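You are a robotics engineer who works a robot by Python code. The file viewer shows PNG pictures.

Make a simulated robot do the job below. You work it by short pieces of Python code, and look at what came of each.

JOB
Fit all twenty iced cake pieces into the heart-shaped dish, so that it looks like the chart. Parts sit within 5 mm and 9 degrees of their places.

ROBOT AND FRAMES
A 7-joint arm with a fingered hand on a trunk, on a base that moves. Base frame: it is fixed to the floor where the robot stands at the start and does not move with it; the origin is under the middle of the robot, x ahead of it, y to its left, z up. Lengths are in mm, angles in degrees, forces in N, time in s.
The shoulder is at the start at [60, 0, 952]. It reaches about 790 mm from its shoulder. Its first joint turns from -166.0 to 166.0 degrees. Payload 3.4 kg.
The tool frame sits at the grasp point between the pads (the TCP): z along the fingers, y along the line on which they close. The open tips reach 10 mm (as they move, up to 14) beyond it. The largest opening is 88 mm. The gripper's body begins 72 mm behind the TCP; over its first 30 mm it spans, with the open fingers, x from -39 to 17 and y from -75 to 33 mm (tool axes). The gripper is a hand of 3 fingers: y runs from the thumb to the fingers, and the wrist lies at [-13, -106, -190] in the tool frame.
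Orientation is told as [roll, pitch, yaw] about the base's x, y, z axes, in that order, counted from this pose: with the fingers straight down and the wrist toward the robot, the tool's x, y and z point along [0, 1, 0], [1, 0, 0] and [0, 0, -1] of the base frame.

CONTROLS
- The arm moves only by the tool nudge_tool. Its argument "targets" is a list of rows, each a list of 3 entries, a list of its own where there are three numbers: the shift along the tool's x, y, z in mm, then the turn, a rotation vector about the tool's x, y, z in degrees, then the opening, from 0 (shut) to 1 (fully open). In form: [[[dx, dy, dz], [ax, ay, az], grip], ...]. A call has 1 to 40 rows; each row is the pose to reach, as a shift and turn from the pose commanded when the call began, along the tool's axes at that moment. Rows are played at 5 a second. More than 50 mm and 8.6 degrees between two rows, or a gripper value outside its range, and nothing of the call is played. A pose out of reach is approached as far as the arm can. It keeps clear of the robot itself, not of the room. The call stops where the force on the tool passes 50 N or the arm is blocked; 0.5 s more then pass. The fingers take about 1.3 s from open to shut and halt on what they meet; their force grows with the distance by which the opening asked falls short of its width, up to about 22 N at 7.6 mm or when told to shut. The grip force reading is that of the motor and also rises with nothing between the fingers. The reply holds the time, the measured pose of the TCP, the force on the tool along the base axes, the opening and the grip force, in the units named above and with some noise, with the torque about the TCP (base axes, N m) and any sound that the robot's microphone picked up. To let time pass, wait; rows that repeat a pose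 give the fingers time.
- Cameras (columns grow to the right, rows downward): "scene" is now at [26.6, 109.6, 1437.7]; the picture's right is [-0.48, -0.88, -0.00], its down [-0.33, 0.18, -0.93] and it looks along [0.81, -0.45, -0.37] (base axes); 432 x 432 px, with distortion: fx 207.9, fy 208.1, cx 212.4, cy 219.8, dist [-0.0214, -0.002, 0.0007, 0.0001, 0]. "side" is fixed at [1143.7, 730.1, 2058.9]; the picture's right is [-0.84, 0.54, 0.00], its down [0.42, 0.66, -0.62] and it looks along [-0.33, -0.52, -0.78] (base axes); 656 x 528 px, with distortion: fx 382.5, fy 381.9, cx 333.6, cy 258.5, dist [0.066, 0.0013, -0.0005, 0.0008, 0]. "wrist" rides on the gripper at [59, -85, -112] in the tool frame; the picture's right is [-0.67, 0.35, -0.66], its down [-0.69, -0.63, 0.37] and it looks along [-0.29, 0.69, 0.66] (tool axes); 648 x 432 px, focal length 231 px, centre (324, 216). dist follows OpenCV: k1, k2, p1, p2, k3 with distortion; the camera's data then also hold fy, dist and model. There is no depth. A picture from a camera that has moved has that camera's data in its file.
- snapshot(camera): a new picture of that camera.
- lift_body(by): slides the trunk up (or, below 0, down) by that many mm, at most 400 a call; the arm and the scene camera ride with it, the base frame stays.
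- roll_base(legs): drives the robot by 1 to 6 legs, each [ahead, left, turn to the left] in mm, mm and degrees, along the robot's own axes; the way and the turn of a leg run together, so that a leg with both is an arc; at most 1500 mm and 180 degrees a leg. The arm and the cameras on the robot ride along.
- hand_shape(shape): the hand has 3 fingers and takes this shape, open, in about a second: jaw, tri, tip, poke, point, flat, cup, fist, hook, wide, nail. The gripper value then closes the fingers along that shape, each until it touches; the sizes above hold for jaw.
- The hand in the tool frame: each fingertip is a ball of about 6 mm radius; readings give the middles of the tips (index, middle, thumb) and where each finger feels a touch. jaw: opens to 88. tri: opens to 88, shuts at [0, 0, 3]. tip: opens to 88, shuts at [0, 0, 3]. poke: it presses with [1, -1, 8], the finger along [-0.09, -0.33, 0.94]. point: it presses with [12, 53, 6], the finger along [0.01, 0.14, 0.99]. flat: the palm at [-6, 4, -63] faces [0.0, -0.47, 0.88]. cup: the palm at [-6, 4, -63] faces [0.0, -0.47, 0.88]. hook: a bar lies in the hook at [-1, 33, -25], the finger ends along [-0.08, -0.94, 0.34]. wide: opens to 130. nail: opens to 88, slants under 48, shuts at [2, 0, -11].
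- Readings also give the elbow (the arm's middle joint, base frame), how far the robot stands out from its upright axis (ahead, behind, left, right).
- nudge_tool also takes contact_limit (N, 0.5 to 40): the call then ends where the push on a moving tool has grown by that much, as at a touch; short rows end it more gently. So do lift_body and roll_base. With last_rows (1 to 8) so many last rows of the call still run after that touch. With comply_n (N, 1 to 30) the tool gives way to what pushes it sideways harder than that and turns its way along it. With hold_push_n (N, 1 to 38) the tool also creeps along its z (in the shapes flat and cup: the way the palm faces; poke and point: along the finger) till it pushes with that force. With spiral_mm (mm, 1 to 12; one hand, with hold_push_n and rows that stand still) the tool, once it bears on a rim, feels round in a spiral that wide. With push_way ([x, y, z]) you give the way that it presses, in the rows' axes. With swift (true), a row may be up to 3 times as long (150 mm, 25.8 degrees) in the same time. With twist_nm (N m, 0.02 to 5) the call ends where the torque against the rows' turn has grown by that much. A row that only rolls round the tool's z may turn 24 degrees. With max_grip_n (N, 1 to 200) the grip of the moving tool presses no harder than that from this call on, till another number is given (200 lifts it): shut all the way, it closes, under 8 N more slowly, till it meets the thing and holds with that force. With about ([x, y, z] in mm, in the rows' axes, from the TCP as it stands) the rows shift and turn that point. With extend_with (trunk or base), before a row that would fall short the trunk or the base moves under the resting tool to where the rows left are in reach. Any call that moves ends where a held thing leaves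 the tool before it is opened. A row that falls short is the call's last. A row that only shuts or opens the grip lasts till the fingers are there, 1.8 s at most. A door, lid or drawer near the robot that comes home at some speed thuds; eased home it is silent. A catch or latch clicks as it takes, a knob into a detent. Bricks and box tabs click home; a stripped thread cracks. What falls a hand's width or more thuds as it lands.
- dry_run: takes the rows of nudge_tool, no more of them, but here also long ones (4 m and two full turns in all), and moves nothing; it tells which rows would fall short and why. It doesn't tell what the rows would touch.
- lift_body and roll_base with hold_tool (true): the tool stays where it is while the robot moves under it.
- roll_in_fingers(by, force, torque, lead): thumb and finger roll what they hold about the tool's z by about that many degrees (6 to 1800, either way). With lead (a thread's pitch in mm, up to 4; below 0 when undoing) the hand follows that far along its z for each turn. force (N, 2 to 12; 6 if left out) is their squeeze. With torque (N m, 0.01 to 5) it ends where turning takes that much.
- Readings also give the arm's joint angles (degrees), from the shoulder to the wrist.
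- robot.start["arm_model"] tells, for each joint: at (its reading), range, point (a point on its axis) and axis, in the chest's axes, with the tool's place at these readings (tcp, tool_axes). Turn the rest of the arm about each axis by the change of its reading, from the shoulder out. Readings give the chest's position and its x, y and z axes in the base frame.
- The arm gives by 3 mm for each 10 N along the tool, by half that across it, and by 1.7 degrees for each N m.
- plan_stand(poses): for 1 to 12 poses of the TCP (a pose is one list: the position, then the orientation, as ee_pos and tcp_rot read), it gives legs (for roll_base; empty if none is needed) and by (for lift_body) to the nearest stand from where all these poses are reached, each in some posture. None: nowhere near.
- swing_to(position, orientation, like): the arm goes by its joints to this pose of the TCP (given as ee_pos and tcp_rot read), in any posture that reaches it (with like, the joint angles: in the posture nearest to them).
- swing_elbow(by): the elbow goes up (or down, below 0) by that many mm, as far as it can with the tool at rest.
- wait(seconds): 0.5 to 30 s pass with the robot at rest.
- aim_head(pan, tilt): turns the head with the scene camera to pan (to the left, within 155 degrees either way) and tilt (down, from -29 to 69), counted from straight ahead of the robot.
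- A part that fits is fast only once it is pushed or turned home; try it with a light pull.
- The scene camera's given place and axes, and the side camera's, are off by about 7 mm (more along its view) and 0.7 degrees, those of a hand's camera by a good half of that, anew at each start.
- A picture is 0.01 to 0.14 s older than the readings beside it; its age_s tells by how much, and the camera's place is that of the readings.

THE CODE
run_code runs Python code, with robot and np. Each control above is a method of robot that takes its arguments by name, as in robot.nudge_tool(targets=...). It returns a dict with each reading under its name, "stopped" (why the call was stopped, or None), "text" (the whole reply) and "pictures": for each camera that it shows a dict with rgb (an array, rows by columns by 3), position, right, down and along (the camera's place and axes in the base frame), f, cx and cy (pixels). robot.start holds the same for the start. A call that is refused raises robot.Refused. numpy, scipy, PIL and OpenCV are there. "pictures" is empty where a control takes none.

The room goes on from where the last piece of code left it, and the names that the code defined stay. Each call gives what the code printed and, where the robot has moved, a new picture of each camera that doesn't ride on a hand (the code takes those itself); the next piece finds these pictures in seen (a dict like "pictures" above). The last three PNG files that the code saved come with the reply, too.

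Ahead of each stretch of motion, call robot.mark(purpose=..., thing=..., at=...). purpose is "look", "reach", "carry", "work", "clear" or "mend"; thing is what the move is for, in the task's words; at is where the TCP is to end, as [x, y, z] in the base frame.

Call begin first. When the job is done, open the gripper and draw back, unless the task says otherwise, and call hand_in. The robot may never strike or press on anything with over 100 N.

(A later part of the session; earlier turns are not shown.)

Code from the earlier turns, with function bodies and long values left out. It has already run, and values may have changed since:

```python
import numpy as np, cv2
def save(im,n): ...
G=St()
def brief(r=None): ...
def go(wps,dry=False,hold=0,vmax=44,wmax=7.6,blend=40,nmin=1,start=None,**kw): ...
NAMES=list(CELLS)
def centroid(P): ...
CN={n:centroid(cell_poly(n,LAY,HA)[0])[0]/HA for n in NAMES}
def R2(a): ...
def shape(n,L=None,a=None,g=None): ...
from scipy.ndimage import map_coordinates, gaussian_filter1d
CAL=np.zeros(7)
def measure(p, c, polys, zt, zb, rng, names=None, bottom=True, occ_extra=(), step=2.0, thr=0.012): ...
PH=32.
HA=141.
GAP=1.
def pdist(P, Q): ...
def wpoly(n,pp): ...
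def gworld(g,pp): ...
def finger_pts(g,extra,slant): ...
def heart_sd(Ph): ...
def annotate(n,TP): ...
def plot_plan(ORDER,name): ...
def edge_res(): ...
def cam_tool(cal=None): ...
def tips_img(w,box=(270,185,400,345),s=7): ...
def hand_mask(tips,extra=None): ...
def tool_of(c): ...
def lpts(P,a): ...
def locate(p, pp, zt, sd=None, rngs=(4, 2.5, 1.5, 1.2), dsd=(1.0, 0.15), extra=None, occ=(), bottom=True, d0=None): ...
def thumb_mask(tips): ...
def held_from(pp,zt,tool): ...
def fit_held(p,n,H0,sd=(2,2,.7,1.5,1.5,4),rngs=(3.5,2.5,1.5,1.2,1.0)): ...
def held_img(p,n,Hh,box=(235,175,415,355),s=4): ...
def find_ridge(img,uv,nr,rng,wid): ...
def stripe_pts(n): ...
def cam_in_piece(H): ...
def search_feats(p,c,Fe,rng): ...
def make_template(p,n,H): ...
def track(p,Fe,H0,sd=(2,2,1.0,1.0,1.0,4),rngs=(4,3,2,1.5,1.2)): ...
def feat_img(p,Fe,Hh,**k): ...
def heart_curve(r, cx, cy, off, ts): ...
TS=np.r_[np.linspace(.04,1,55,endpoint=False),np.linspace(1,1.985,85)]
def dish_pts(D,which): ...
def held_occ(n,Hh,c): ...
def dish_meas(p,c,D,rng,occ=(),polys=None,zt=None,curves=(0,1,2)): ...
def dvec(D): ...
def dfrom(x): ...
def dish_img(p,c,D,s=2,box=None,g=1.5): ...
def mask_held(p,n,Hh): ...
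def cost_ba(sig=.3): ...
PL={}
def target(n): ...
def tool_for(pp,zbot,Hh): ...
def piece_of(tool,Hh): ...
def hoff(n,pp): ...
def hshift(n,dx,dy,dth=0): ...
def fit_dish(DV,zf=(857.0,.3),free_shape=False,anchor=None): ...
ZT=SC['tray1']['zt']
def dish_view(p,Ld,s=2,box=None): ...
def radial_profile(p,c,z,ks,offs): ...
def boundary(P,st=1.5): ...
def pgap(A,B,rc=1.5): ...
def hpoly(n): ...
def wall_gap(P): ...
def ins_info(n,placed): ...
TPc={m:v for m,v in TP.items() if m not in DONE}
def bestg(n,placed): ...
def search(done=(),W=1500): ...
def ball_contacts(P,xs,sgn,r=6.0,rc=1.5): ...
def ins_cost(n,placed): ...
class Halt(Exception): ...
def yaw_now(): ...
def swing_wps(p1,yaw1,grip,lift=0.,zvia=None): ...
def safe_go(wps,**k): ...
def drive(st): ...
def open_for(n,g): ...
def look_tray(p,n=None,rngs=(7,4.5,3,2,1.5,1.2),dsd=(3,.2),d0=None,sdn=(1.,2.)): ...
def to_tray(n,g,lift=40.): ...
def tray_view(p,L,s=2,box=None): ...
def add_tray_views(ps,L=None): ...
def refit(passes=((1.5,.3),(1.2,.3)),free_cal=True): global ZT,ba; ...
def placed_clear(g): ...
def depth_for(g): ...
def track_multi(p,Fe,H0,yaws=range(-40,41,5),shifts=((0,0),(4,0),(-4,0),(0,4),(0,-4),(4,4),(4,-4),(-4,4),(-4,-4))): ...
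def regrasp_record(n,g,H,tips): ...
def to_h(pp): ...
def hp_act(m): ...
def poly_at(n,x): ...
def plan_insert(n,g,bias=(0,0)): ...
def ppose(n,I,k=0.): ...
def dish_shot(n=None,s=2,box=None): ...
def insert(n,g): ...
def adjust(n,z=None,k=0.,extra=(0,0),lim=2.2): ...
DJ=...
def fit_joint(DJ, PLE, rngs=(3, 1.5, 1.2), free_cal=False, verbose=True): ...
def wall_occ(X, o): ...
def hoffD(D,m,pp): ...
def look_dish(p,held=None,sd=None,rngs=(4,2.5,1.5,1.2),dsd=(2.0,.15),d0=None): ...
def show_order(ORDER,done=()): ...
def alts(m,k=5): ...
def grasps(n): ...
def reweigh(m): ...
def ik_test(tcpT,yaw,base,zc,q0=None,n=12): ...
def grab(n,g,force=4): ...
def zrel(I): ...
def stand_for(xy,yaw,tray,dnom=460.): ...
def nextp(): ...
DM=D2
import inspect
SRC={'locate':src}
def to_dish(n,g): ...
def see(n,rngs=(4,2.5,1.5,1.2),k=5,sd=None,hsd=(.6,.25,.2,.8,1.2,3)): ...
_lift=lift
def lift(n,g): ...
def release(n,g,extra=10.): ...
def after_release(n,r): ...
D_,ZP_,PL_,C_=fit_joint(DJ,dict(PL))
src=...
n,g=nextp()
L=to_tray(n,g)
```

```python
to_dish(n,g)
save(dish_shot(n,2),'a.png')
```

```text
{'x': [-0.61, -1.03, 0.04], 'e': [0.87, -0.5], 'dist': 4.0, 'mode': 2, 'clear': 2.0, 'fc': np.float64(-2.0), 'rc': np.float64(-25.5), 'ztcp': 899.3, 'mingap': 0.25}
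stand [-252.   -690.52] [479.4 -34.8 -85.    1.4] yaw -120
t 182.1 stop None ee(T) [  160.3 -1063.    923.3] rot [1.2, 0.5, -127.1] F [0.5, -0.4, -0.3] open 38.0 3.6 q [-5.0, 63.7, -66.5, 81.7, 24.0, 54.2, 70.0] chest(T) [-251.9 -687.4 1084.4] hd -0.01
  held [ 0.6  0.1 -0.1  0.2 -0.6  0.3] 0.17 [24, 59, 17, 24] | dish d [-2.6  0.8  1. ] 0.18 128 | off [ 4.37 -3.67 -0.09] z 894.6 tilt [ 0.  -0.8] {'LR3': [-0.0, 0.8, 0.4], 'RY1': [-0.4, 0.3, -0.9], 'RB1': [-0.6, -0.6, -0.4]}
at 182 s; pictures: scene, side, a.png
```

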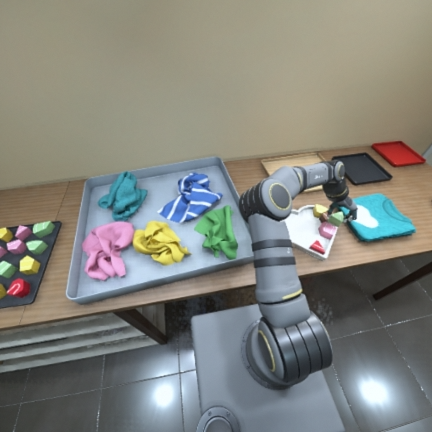

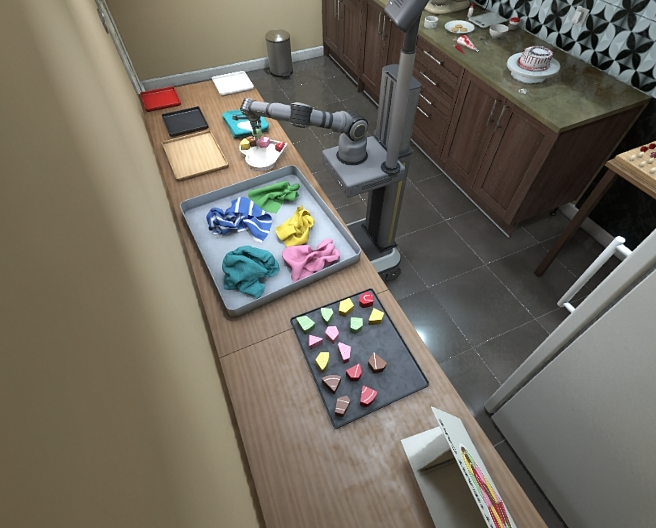

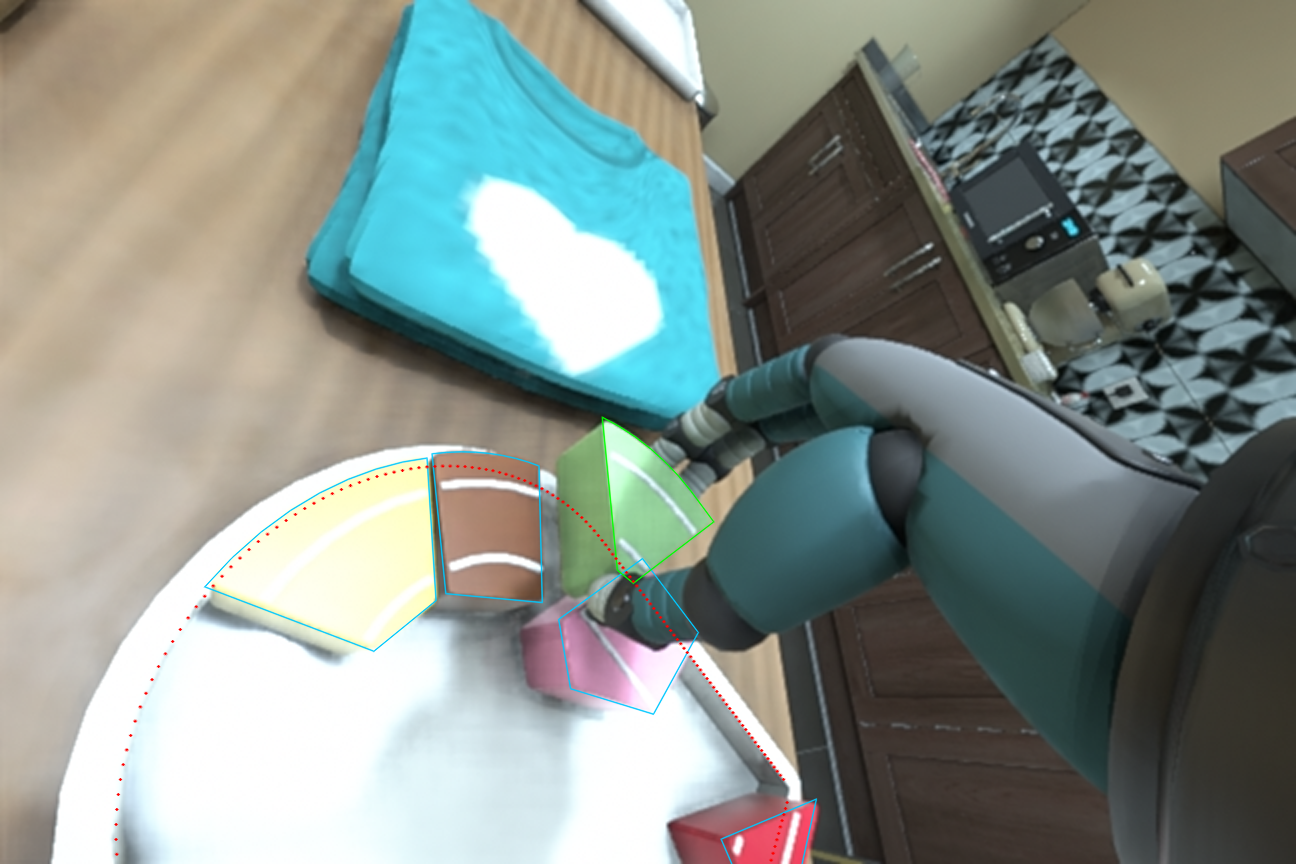

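```python
DJ[-1]['ep']['RY1']='RY1b'
DJ.append(dict(p=G.dhov[0],d=G.dhov[1]['d'].copy(),ep={'RP2':'RP2','LR3':'LR3','RY1':'RY1b','RB1':'RB1'},sxy=2.5))
PLE=dict(PL); PLE['RY1b']=PL['RY1'].copy()
D_,ZP_,PL_,C_=fit_joint(DJ,PLE)
print(D_['pose']-DM['pose'],{m:hoffD(D_,m[:3],PL_[m]) for m in PL_},[v['d'].round(1) for v in DJ[-4:]])
print({m:hoff(m,G.L['pp'][m]) for m in PL},G.L['sd'])
save(dish_shot(n,5,(90,200,370,370)),'a.png')
```

```text
a 139.96 {'r': 69.98, 'zf': 856.42, 'zr': 873.9, 'o1': 0.14, 'o2': 7.81, 'ZP': 858.21} sd [0.09 0.12 0.02 0.08 0.08 0.06] cal [-5.39  0.05  4.54 -0.16  0.07 -0.37  0.  ] [0.16, 0.14, 0.16, 0.19, 0.15, 0.15, 0.15, 0.16, 0.19, 0.19, 0.2, 0.18, 0.17, 0.18]
mean res by kind [0.01, 0.11, -0.05, -0.28, 0.17]
[-0.15 -0.22  0.02] {'RP2': array([-0.05, -1.08, -0.32]), 'LR3': array([-1.34,  1.09,  0.63]), 'RY1': array([-0.33, -0.06, -1.36]), 'RB1': array([ 0.93, -1.44, -0.33]), 'RY1b': array([-0.  , -0.07, -1.98])} [array([-0.8,  2.1, -0.6, -0.1,  0. ,  0.2]), array([-0.3,  0.6,  1.2, -0.1, -0.1,  0. ]), array([ 0.7,  0.5, -0.1, -0.1, -0. ,  0.1]), array([-1.7,  0.2,  0.8,  0.1,  0.2, -0.2])]
{'RP2': array([-0.22, -1.53,  0.1 ]), 'LR3': array([-1.67,  0.8 ,  1.01]), 'RY1': array([-0.13, -0.39, -1.82]), 'RB1': array([ 0.9 , -1.88, -0.23])} {'RP2': array([0.15, 0.15, 0.47]), 'LR3': array([0.27, 0.24, 0.33]), 'RY1': array([0.1 , 0.12, 0.27]), 'RB1': array([0.15, 0.12, 0.39])}
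at 182 s; pictures: a.png
```

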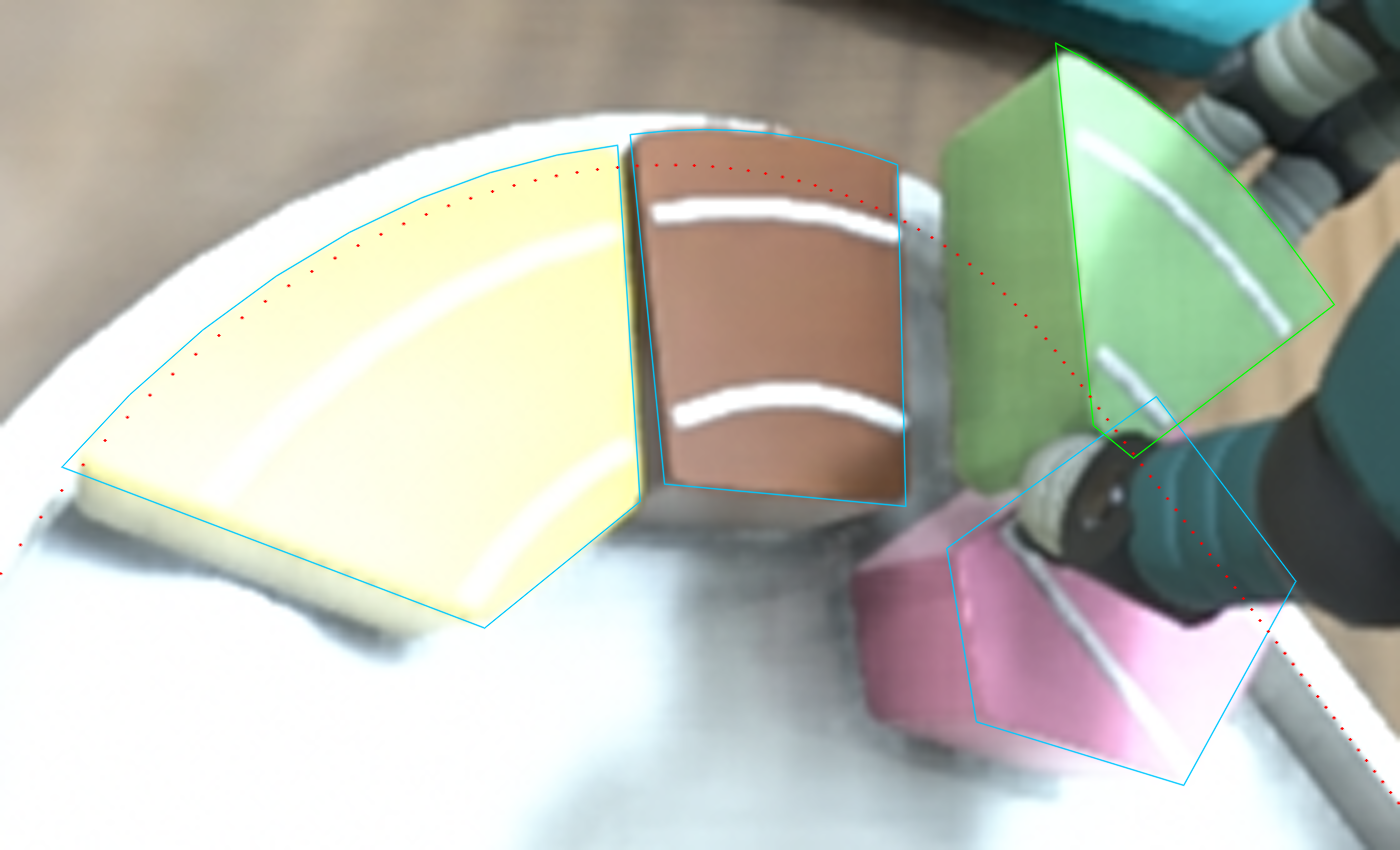

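```python
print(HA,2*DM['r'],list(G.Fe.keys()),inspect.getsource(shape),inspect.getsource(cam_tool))
DM.update(D_); PL.update({m:PL_[m] for m in PL}); PL['RY1']=PL_['RY1b']; PLE0={'RY1':PL_['RY1']}
KS=.99
def rescale_held():
    c=cam_tool()[0]; G.H=(c+(G.H[0]-c)*KS,G.H[1]); G.H0=(c+(G.H0[0]-c)*KS,G.H0[1]); G.Fe=dict(G.Fe,X=G.Fe['X']*KS)
rescale_held()
def lift(n,g): _lift(n,g); G.H0=G.H; rescale_held()
G.dm=None; see(n); G.dm=G.L['d'].copy()
G.I=plan_insert(n,g); print(G.I, {m:hoff(m,PL[m]) for m in PL})
def plot_h(n=None,I=None,s=4,extra=None):
    im=np.full((260*s,260*s,3),255,np.uint8); tf=lambda P:np.round((np.c_[P[:,0]+130,240-P[:,1]])*s*16).astype(np.int32)
    P,_=heart_curve(DM['r'],DM['cx'],DM['cy'],DM['o1'],TS); P=np.vstack([P,(P*[-1,1])[::-1]]); cv2.polylines(im,[tf(P)],True,(0,0,0),1,cv2.LINE_AA,4)
    for m in NAMES:
        if m in PL: cv2.fillPoly(im,[tf(hp_act(m))],(200,200,200),cv2.LINE_AA,4)
        else: cv2.polylines(im,[tf(hpoly(m))],True,(190,220,255),1,cv2.LINE_AA,4)
        cv2.putText(im,m,tuple((tf(CN[m][None]*HA)[0]//16-[18,-5]).tolist()),0,.55,(0,0,0),1)
    if n:
        cv2.polylines(im,[tf(poly_at(n,I['x']))],True,(0,160,0),1,cv2.LINE_AA,4); cv2.polylines(im,[tf(poly_at(n,I['x'])+I['e']*I['dist'])],True,(255,120,0),1,cv2.LINE_AA,4)
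        for q in finger_pts(g,3.0,5.0)@R2(I['x'][2]).T+CN[n]*HA+I['x'][:2]: cv2.circle(im,tuple(tf(q[None])[0].tolist()),6*s*16,(200,0,200),1,cv2.LINE_AA,4)
        x=to_h(G.pc[0]); 
    return im
save(plot_h(n,G.I),'a.png')
```

```text
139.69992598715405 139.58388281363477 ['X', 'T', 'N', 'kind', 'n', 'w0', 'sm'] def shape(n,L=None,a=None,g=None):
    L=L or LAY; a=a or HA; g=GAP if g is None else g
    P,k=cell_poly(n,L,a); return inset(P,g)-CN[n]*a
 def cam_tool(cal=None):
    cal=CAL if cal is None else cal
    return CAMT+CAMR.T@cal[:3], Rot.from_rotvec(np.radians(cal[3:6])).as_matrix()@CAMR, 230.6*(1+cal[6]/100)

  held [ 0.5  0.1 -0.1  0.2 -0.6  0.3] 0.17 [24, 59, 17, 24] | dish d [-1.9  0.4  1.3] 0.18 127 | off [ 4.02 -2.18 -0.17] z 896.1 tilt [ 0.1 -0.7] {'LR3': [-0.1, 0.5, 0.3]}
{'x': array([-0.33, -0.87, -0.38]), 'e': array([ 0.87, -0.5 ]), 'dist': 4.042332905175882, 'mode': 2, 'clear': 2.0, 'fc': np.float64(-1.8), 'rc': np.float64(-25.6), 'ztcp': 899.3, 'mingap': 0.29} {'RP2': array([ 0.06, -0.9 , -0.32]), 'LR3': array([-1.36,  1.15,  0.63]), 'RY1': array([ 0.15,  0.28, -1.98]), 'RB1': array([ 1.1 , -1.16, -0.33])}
at 182 s; pictures: a.png
```

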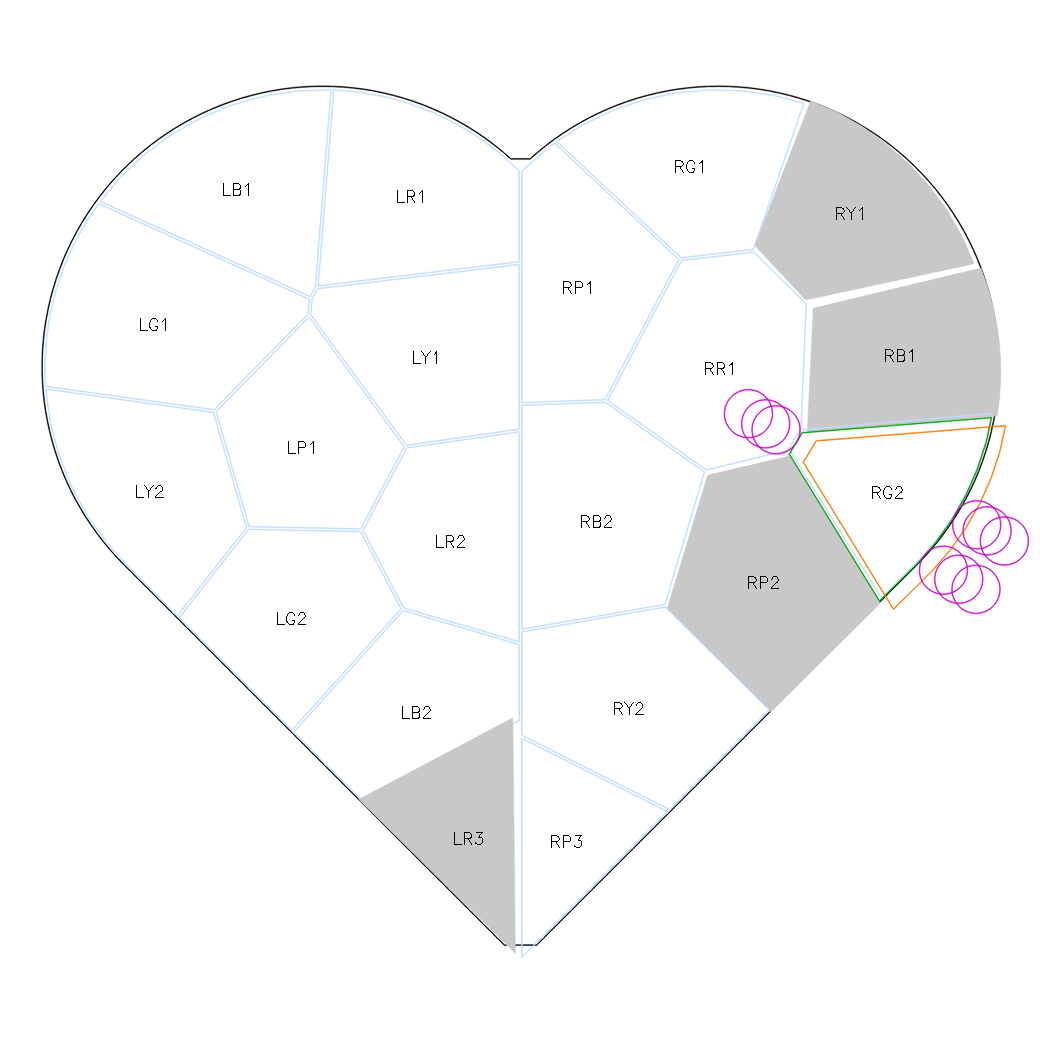

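```python
insert(n,g); brief()
save(dish_shot(n,5,(130,180,410,360)),'a.png')
```

```text
stop: None [0.5, 0.7, -1.0] zr 871.3
  held [ 0.4  0.2 -0.1  0.1 -1.4  0.6] 0.2 [8, 58, 12, 24] | dish d [-0.9 -0.8  0.8] 0.18 118 | off [ 0.03 -1.32 -0.78] z 877.5 tilt [0.6 0.1] {'LR3': [0.0, 0.6, 0.2], 'RB1': [1.5, -0.2, -0.2]}
t 183.8 stop None ee(T) [  160.7 -1058.9   904. ] rot [1.9, -0.3, -127.5] F [0.5, 0.7, -1.0] open 38.0 3.8 q [-6.2, 65.8, -65.8, 83.1, 24.6, 51.7, 72.3] chest(T) [-251.9 -687.4 1084.4] hd -0.01
at 184 s; pictures: scene, side, a.png
```

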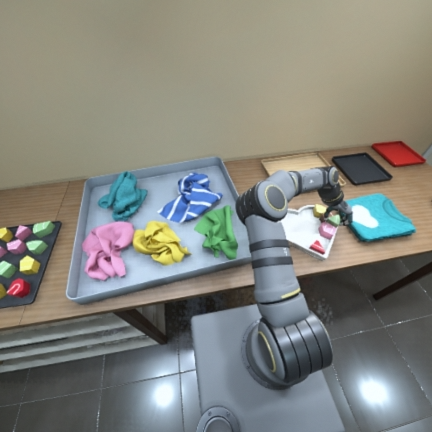

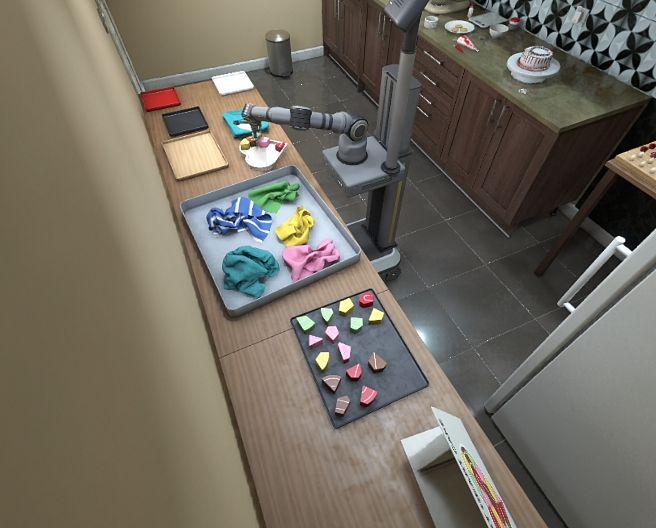

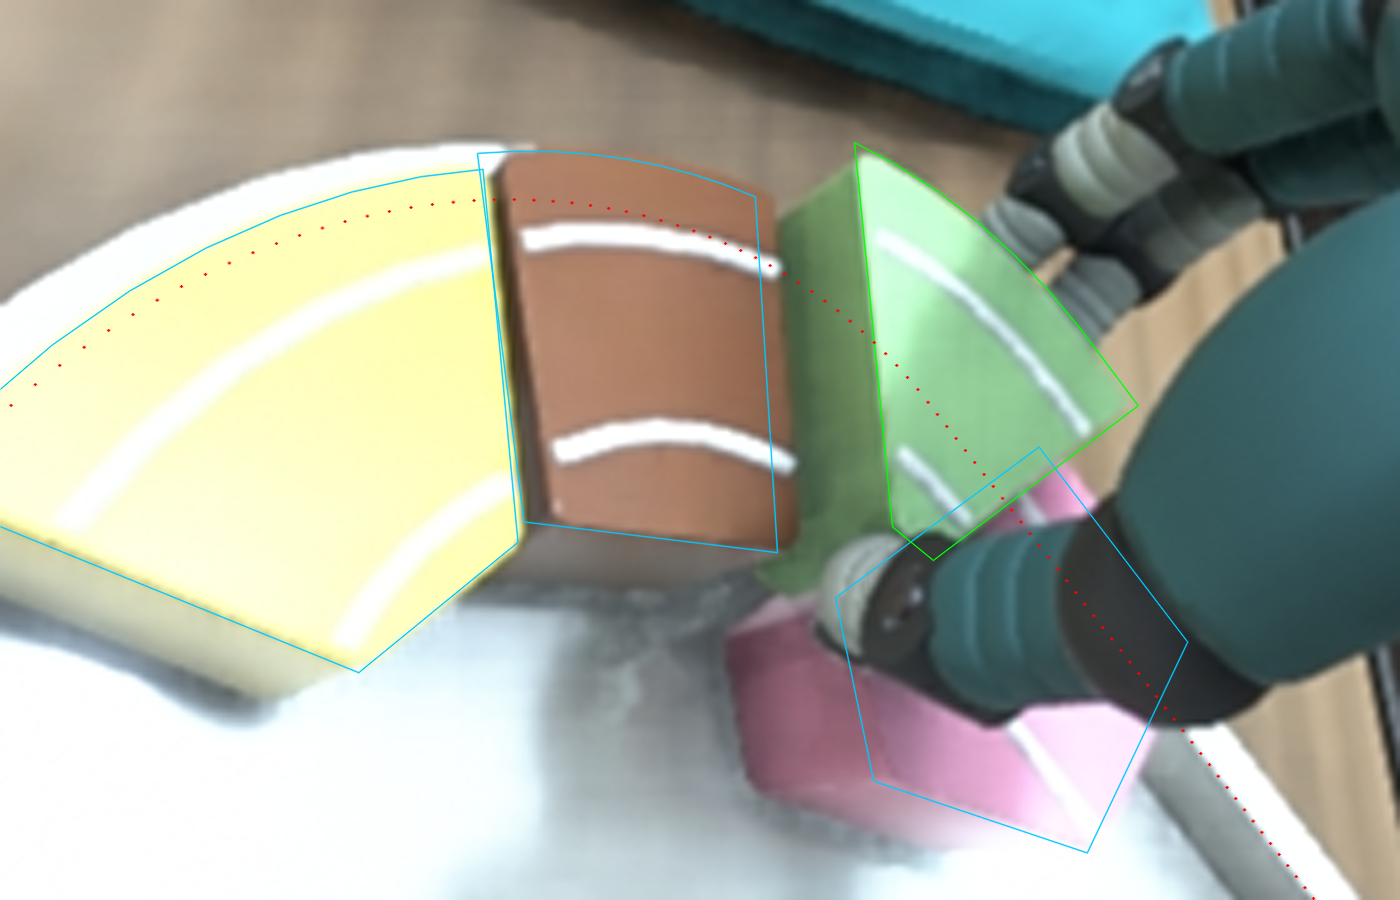

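```python
def find_edges_in(img,uv,nrm,rng,prior=0.5):
    offs=np.arange(-rng-3.0,rng+1.51,0.25); tn=np.c_[-nrm[:,1],nrm[:,0]]; prof=0
    for a in (-0.8,0,0.8):
        Q=uv[:,None]+nrm[:,None]*offs[None,:,None]+tn[:,None]*a
        prof=prof+np.stack([map_coordinates(img[...,c],[Q[...,1],Q[...,0]],order=1,mode='nearest') for c in range(3)],-1)/3
    g=np.linalg.norm(gaussian_filter1d(prof,2.0,axis=1,order=1),axis=2)*4
    pk=np.zeros_like(g,bool); pk[:,1:-1]=(g[:,1:-1]>=g[:,:-2])&(g[:,1:-1]>g[:,2:]); pk&=np.abs(offs)<=rng
    dev=np.maximum.accumulate(np.linalg.norm(prof-prof[:,:4].mean(1,keepdims=True),axis=2),axis=1); dev=np.c_[np.zeros((len(g),7)),dev[:,:-7]]
    cons=1/(1+(dev/.08)**2)
    sc=np.where(pk,np.minimum(g,0.08)*np.exp(-prior*(offs/rng)**2)*cons+g*1e-3,0); j=np.clip(sc.argmax(1),1,len(offs)-2); ar=np.arange(len(j))
    a,b,c=g[ar,j-1],g[ar,j],g[ar,j+1]; off=offs[j]+0.25*0.5*np.clip((a-c)/np.minimum(a-2*b+c,-1e-9),-1,1)
    cin=prof[ar,np.clip(j-6,0,None)]; cout=prof[ar,np.clip(j+6,None,len(offs)-1)]
    return off,np.where((sc[ar,j]>0)&(cons[ar,j]>.3),b,0),cin,cout
src=inspect.getsource(measure); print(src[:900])
src=src.replace("off,g,cin,cout=find_edges(p['lin']","off,g,cin,cout=(find_edges_in if (lev==1 and len(occ_extra)) else find_edges)(p['lin']"); SRC['measure']=src; exec(src)
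L,pc=see(n); print(L['cnt'],L['res'],{m:hoff(m,L['pp'][m]) for m in PL})
save(dish_shot(n,5,(130,180,410,360)),'a.png')
```

```text
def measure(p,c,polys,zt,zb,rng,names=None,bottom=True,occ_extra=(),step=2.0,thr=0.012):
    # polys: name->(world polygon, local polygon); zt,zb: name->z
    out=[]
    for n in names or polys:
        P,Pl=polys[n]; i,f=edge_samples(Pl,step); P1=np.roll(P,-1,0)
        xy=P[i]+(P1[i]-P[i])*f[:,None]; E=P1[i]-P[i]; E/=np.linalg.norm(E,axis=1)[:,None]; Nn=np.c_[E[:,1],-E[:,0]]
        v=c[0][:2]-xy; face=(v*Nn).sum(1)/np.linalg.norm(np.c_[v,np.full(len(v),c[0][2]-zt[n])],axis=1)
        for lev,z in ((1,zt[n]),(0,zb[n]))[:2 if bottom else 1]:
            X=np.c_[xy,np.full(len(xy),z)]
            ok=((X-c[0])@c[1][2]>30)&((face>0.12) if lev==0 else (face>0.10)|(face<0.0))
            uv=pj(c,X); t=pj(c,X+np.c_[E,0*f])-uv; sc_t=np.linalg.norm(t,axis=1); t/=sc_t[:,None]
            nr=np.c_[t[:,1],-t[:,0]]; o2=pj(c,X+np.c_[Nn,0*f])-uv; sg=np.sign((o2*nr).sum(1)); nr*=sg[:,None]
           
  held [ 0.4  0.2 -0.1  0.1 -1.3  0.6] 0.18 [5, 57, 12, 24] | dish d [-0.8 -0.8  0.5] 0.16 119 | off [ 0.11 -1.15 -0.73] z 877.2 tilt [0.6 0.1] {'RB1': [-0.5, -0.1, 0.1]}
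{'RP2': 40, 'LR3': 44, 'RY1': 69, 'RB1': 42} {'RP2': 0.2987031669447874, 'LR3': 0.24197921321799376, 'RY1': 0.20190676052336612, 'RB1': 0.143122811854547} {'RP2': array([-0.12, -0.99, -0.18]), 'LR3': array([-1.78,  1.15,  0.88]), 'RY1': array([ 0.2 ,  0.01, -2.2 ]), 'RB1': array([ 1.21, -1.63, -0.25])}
at 184 s; pictures: a.png
```

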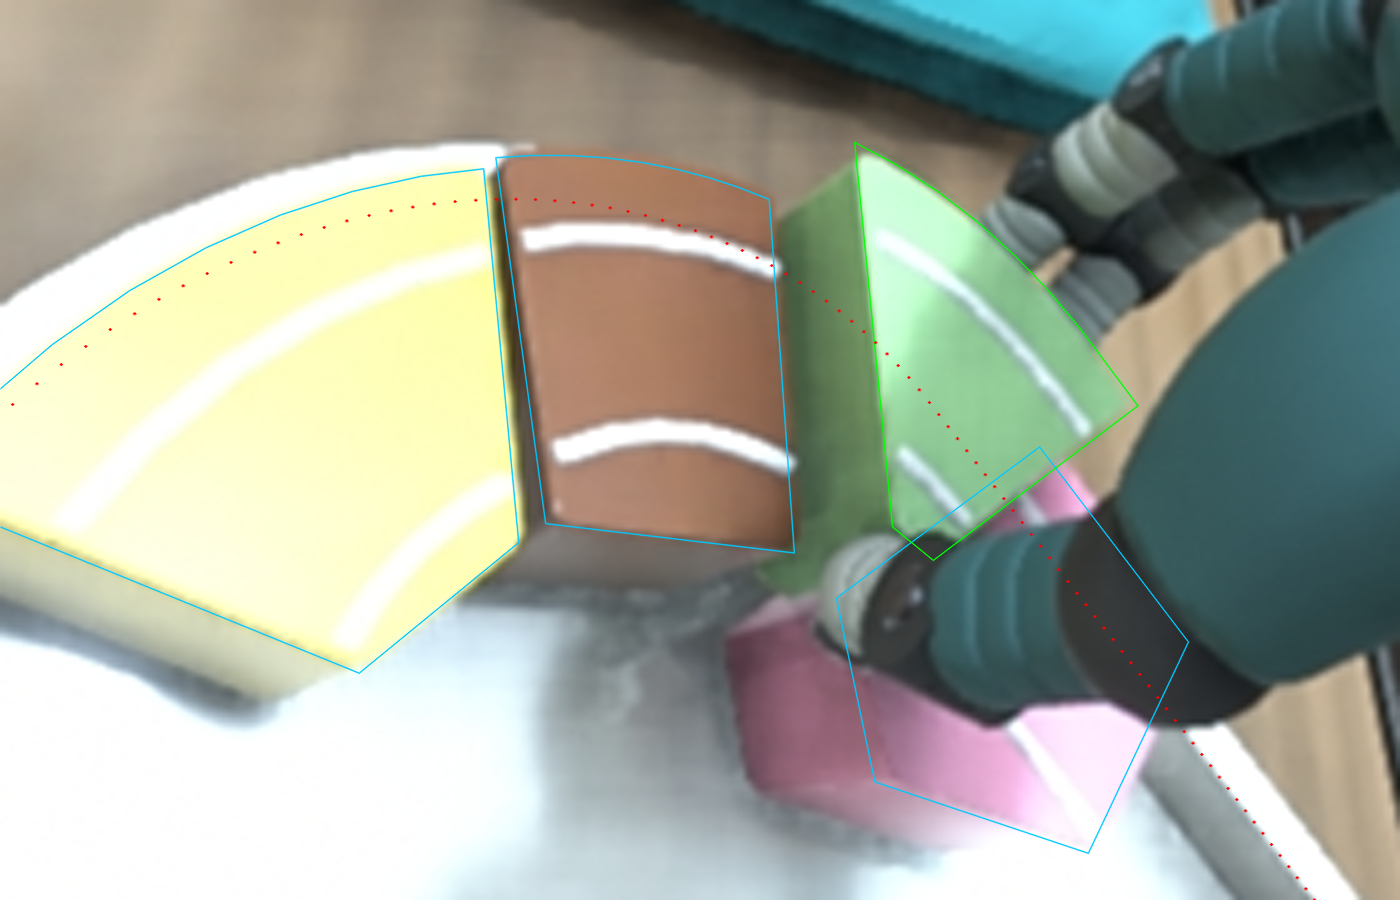

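```python
def sink(n,k=-.9,z=None,extra=(0,0),lim=2.2,k2=None):
    I=G.I; ex=np.r_[R2(DM['pose'][2])@extra,0]; T=lambda k,z:tool_for(ppose(n,I,k)+ex,z,G.H)+(0.,); zr=zrel(I) if z is None else z
    r=go([T(k,max(min(G.pc[1],876.6),875.5)),T(k,min(872.,zr+1)),T(k if k2 is None else k2,zr)],vmax=2.6,blend=.6,start=G.L['tool'],contact_limit=lim); print('  stop:',r['stopped'],r['wrist_force'],'zr',round(zr,1)); see(n); return r
sink(n,-.9,870.3); brief()
save(dish_shot(n,5,(130,180,410,360)),'a.png')
```

```text
stop: None [0.5, -0.2, 1.3] zr 870.3
  held [ 0.4  0.3 -0.   0.1 -0.8  0.2] 0.2 [11, 58, 9, 24] | dish d [-0.5 -0.5  0.6] 0.15 120 | off [-1.51 -0.43  0.21] z 870.4 tilt [-0.4  0.1] {'RB1': [-0.5, -0.1, -0.1]}
t 185.2 stop None ee(T) [  160.5 -1056.6   897.4] rot [2.3, 0.2, -126.9] F [0.5, -0.2, 1.3] open 37.9 4.5 q [-6.2, 65.6, -65.0, 84.0, 25.1, 50.3, 71.9] chest(T) [-251.9 -687.4 1084.4] hd -0.01
at 185 s; pictures: scene, side, a.png
```

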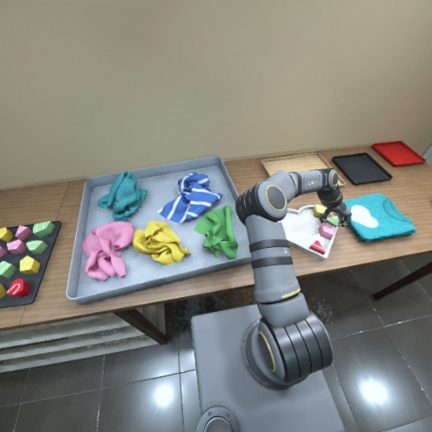

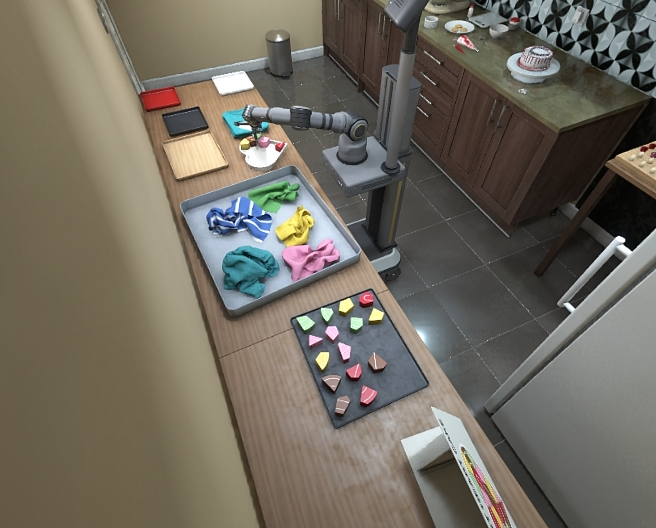

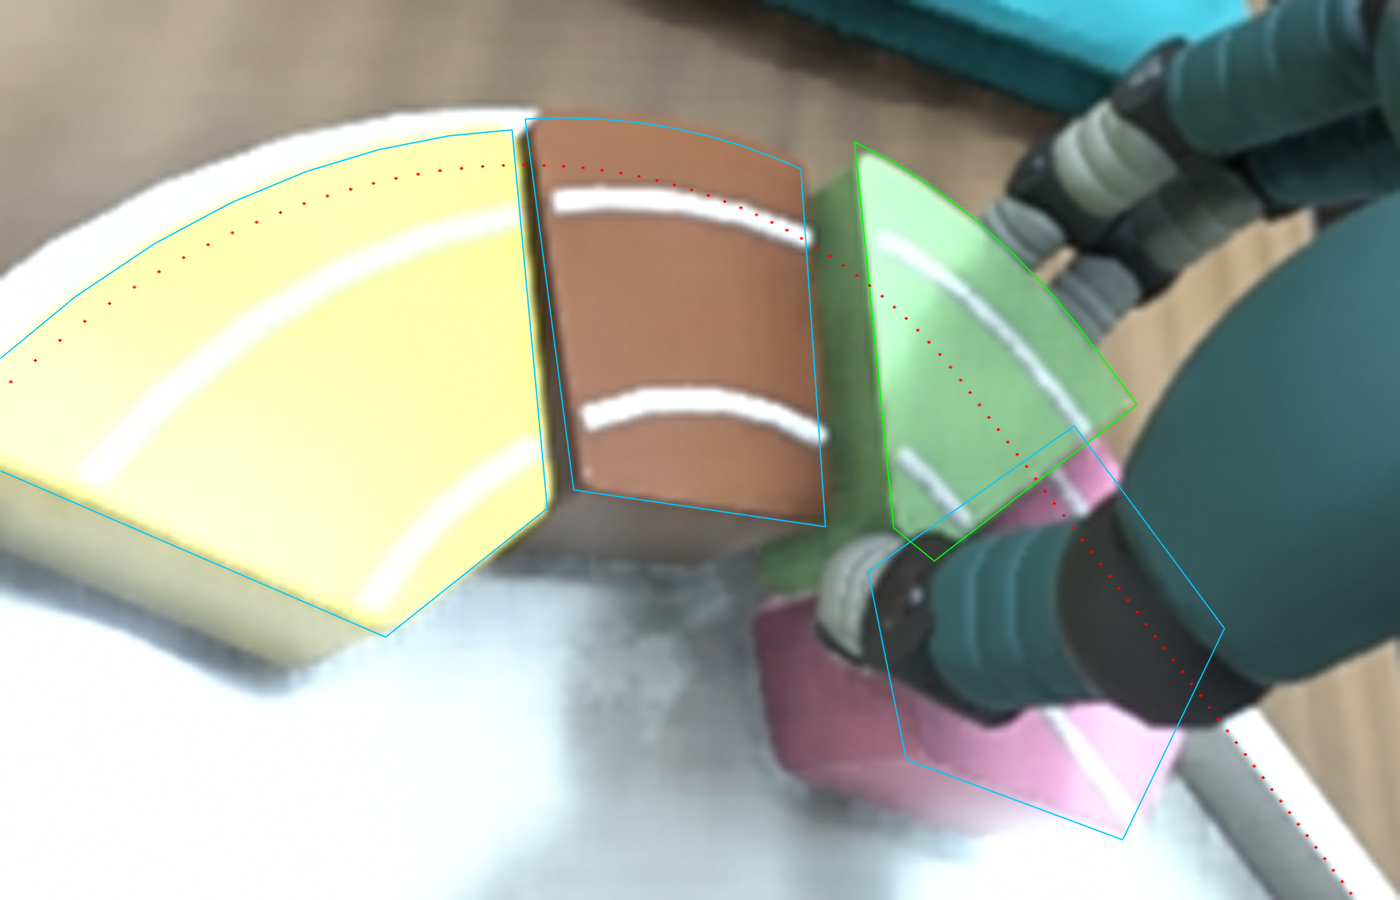

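```python
def tips_h(tool=None):
    t,R=tool or G.L['tool']; T=np.array(G.last['fingertips'])@R.T+t
    Ph=(T[:,:2]-DM['pose'][:2])@R2(DM['pose'][2])
    return Ph,T[:,2]
def tip_clear():
    Ph,z=tips_h()
    for k,nm in enumerate(['index','middle','thumb']):
        d={m:round(float(pdist(hp_act(m),Ph[k:k+1])[0][0])-6,1) for m in PL}; print(nm,Ph[k].round(1),'z',round(z[k],1),{m:v for m,v in d.items() if v<8},'wall',round(float(heart_sd(Ph[k:k+1])[0]),1))
tip_clear(); print(G.last['fingertips'],G.last['touch'])
```

```text
index [110.8 108.2] z 894.6 {} wall -3.4
middle [102.9  97.7] z 894.7 {} wall -3.7
thumb [ 63.4 131.1] z 895.9 {'RP2': -0.1, 'RB1': 2.5} wall 47.9
[[5.0, 25.1, 4.0], [-8.1, 23.7, 3.3], [0.4, -27.3, 2.7]] [[5.3, 21.3, 3.8], [-7.4, 20.5, 3.0], [-0.4, -22.3, 2.8]]
at 185 s; pictures: none, as the robot has not moved
```

```python
release(n,g,extra=8.); print(G.last.get('sound'),G.last['text'][-300:])
save(dish_shot(None,5,(130,180,410,360)),'a.png')
```

```text
released RG2 touch None track [-1.2  -0.89 -0.4 ] off [-1.85 -0.98 -1.03] z 858.0 tilt [-0.3  0.2] 0.14 [3, 56, 5, 24]
None f: [60.0, -190.0]
trunk travel left (down, up): [-557.0, 33.0]
robot x, y, heading: [201.0, -496.8, -7.4]
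stands out: [531.0, 273.0, 269.0, 416.0]
chest position: [196.8, -494.8, 1084.4]
chest axes: [[0.9919, -0.1273, 0.0], [0.1273, 0.9919, -0.0002], [0.0, 0.0002, 1.0]]
head pan, tilt: [-10.1, 51.9]
at 186 s; pictures: scene, side, a.png
```

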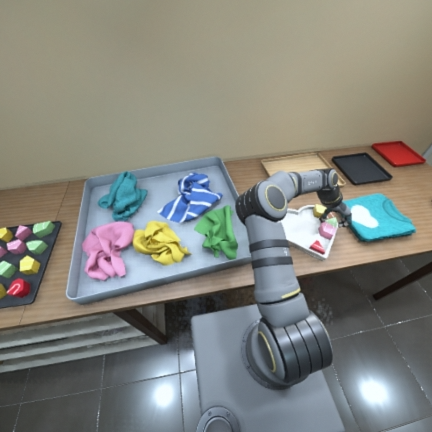

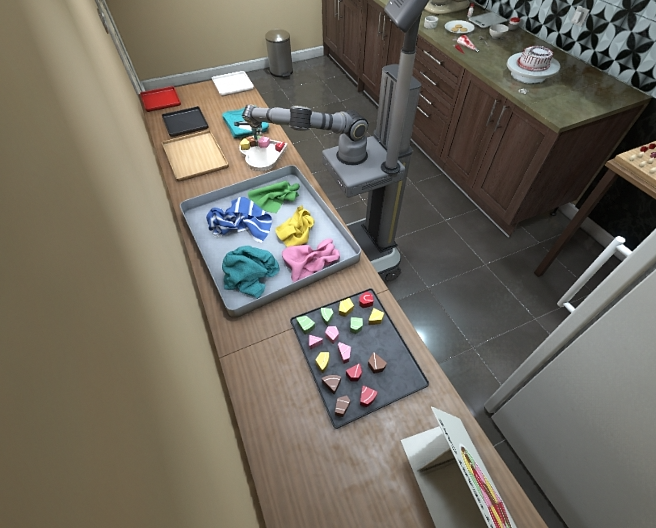

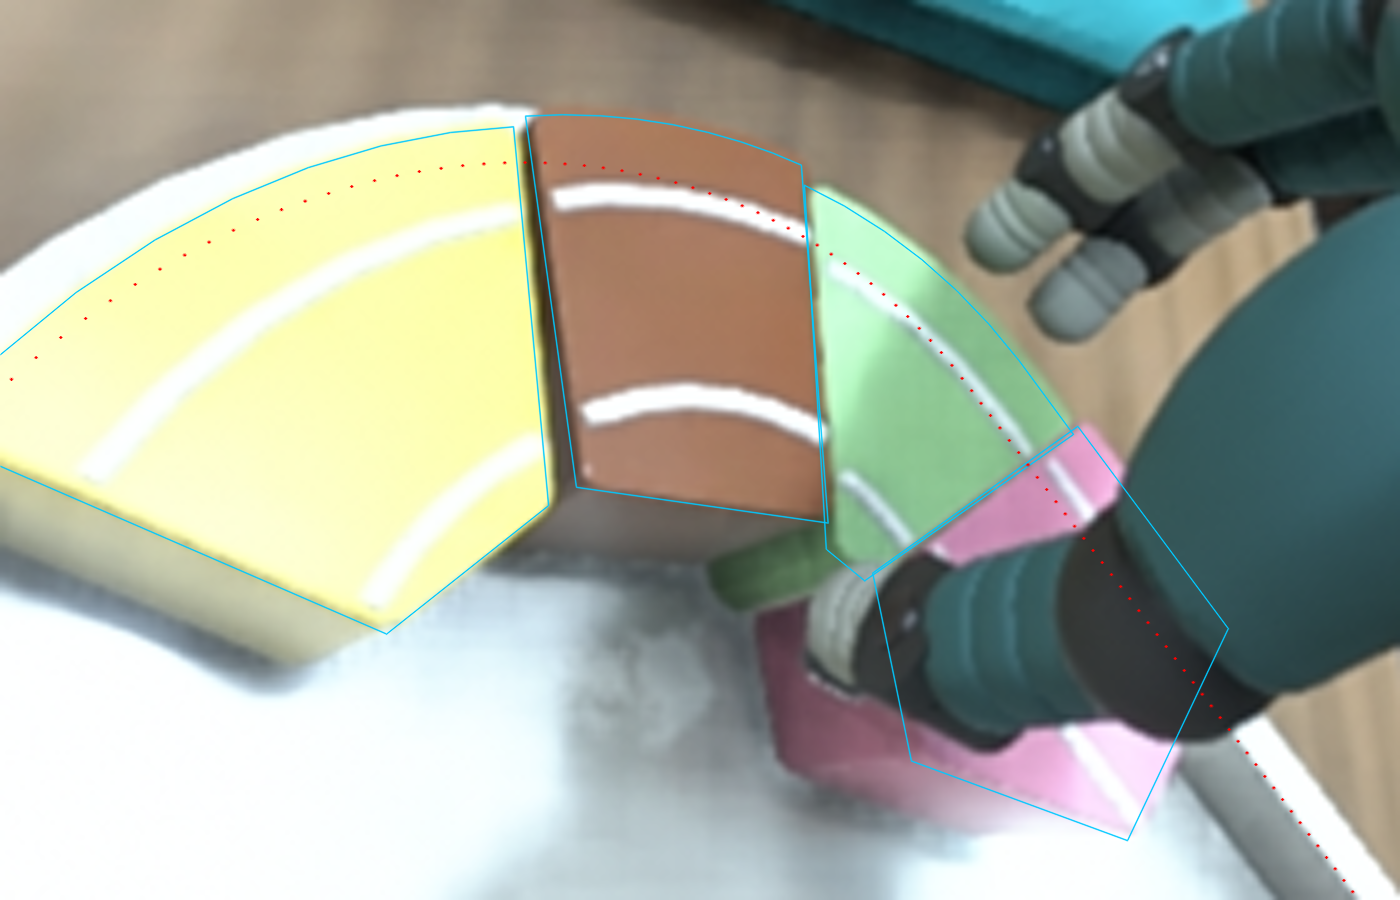

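```python
PL['RG2']=hshift('RG2',-1.3,-.8,-.5); PL['RB1']=hshift('RB1',1.2,-1.3,-.3)
DJ.append(dict(p=G.p,d=G.L['d'].copy(),ep={m:m for m in PL},sxy=2.5))
n,g=nextp(); L=to_tray(n,g)
save(tray_view(G.hov,L),'a.png')
```

```text
stand [-252.     30.24] [542.5  22.   35.9   4.2]
t 197.8 stop None ee(T) [356.3 330.6 915.4] rot [0.2, 0.0, 50.5] F [0.4, 0.5, -0.3] open 58.7 0.1 q [-23.4, 59.3, -2.9, 52.3, 35.3, 42.3, -56.1] chest(T) [-252.2   28.9 1082. ] hd 0.07
d [ 1.01  0.37 -1.14  0.06  0.13 -0.3 ] med 0.14 piece [ 0.37  0.29 -1.08] [0.24 0.22 0.59] 48 0.26458561332734365
at 198 s; pictures: scene, side, a.png
```

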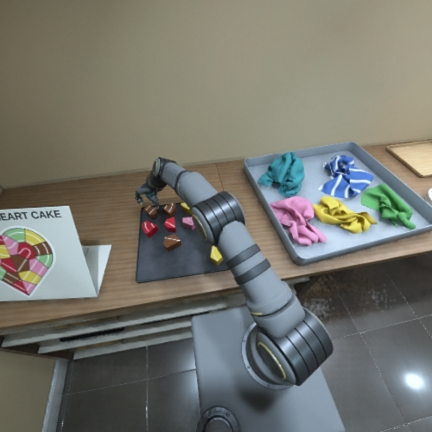

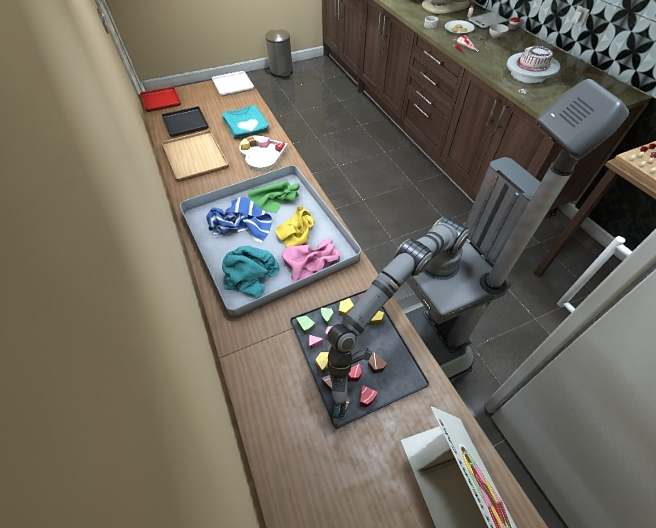

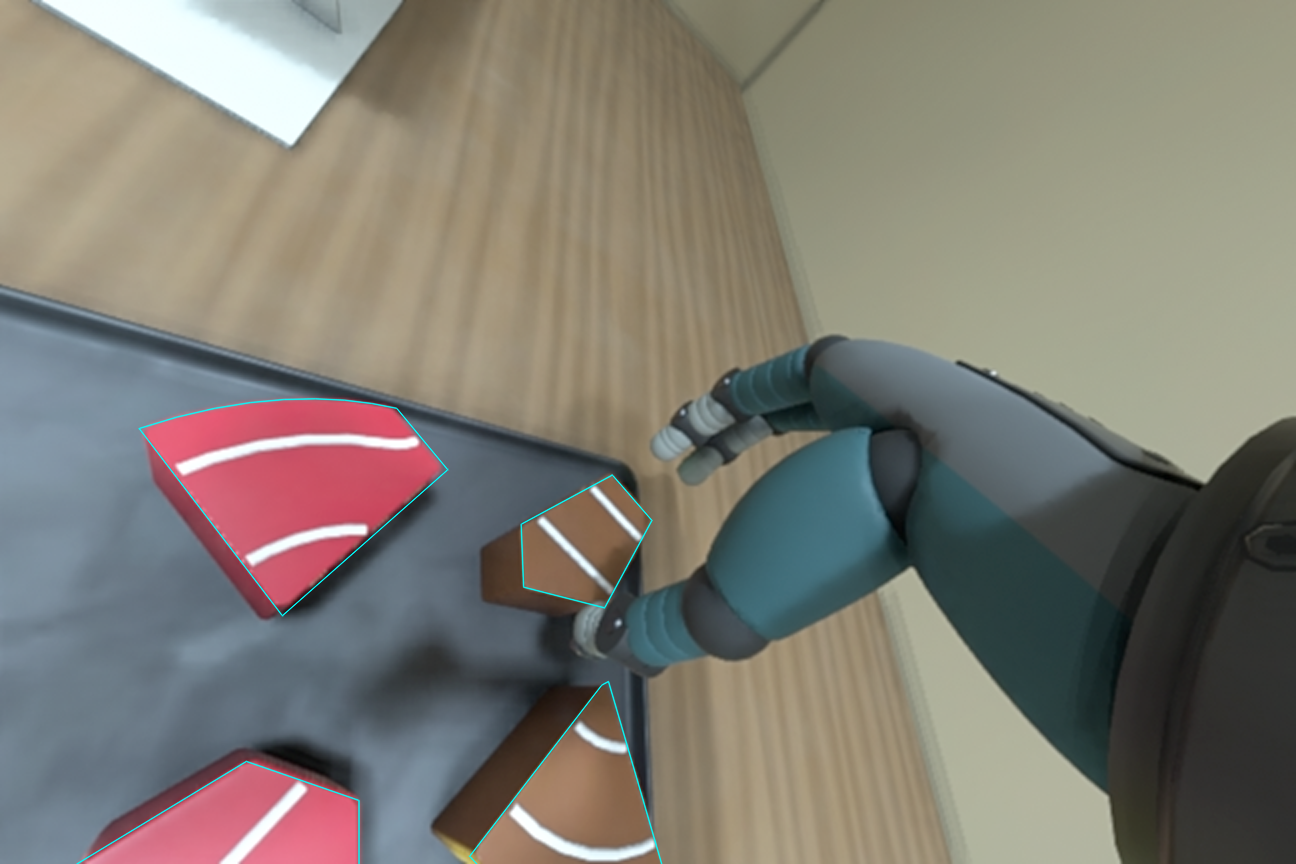

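```python
add_tray_views([G.hov]); refit(); G.L=L=look_tray(G.hov,n)
print(HA,GAP,PH,ZT,CAL,'d',L['d'],'med',round(L['med'],2),'piece',L['pp'][n]-TPc[n],L['sd'][n],L['cnt'][n],L['res'][n])
def plot_g(n,g,s=8):
    im=np.full((110*s,110*s,3),255,np.uint8); tf=lambda P:np.round((np.c_[P[:,0]+55,55-P[:,1]])*s*16).astype(np.int32)
    cv2.fillPoly(im,[tf(shape(n))],(200,200,200),cv2.LINE_AA,4)
    for t in g['tips']:
        q=g['c']+t[0]*g['ex']+t[1]*g['ey']; cv2.circle(im,tuple(tf(q[None])[0].tolist()),6*s*16,(200,0,200),1,cv2.LINE_AA,4)
    cv2.circle(im,tuple(tf(centroid(shape(n))[0][None])[0].tolist()),4*16,(0,0,0),-1,cv2.LINE_AA,4)
    return im
save(plot_g(n,g,6),'b.png'); save(tray_view(G.hov,L,6,(220,215,360,325)),'a.png'); alts(n)
```

```text
refit [0.13, 0.14, 0.14, 0.13] [  60.09  -83.74 -105.6 ] [-0.16  0.06 -0.36] [139.7    0.35  31.18   0.13 886.84] [0.42 0.47 0.49]
139.69993919074827 0.35077434992177464 31.180186029547926 886.8357940218601 [-5.42  0.08  4.6  -0.16  0.06 -0.36  0.  ] d [ 0.86  0.13 -0.99  0.02  0.1  -0.2 ] med 0.12 piece [ 0.18  0.15 -0.21] [0.23 0.22 0.57] 48 0.17576910354740827
    LB2 q 14 ph 303.0 w 34 (-7, -5, -14) 0.77 12 off -1.0 yaw 130 -146 yc 585.3
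    LB2 q 14 ph 135.0 w 34 (3, 3, 17) 0.35 11 off 4.0 yaw -38 46 yc 75.0
    LB2 q 22 ph 231.0 w 50 (-5, -7, -21) 0.78 20 off -1.0 yaw 58 142 yc 14.6
    LB2 q 25 ph 111.0 w 35 (28, -39, -6) 0.54 15 off -3.0 yaw -62 22 yc 208.3
    LB2 q 29 ph 66.0 w 47 (16, 9, 21) 0.12 20 off 8.0 yaw -107 -23 yc 994.6
at 198 s; pictures: b.png, a.png
```

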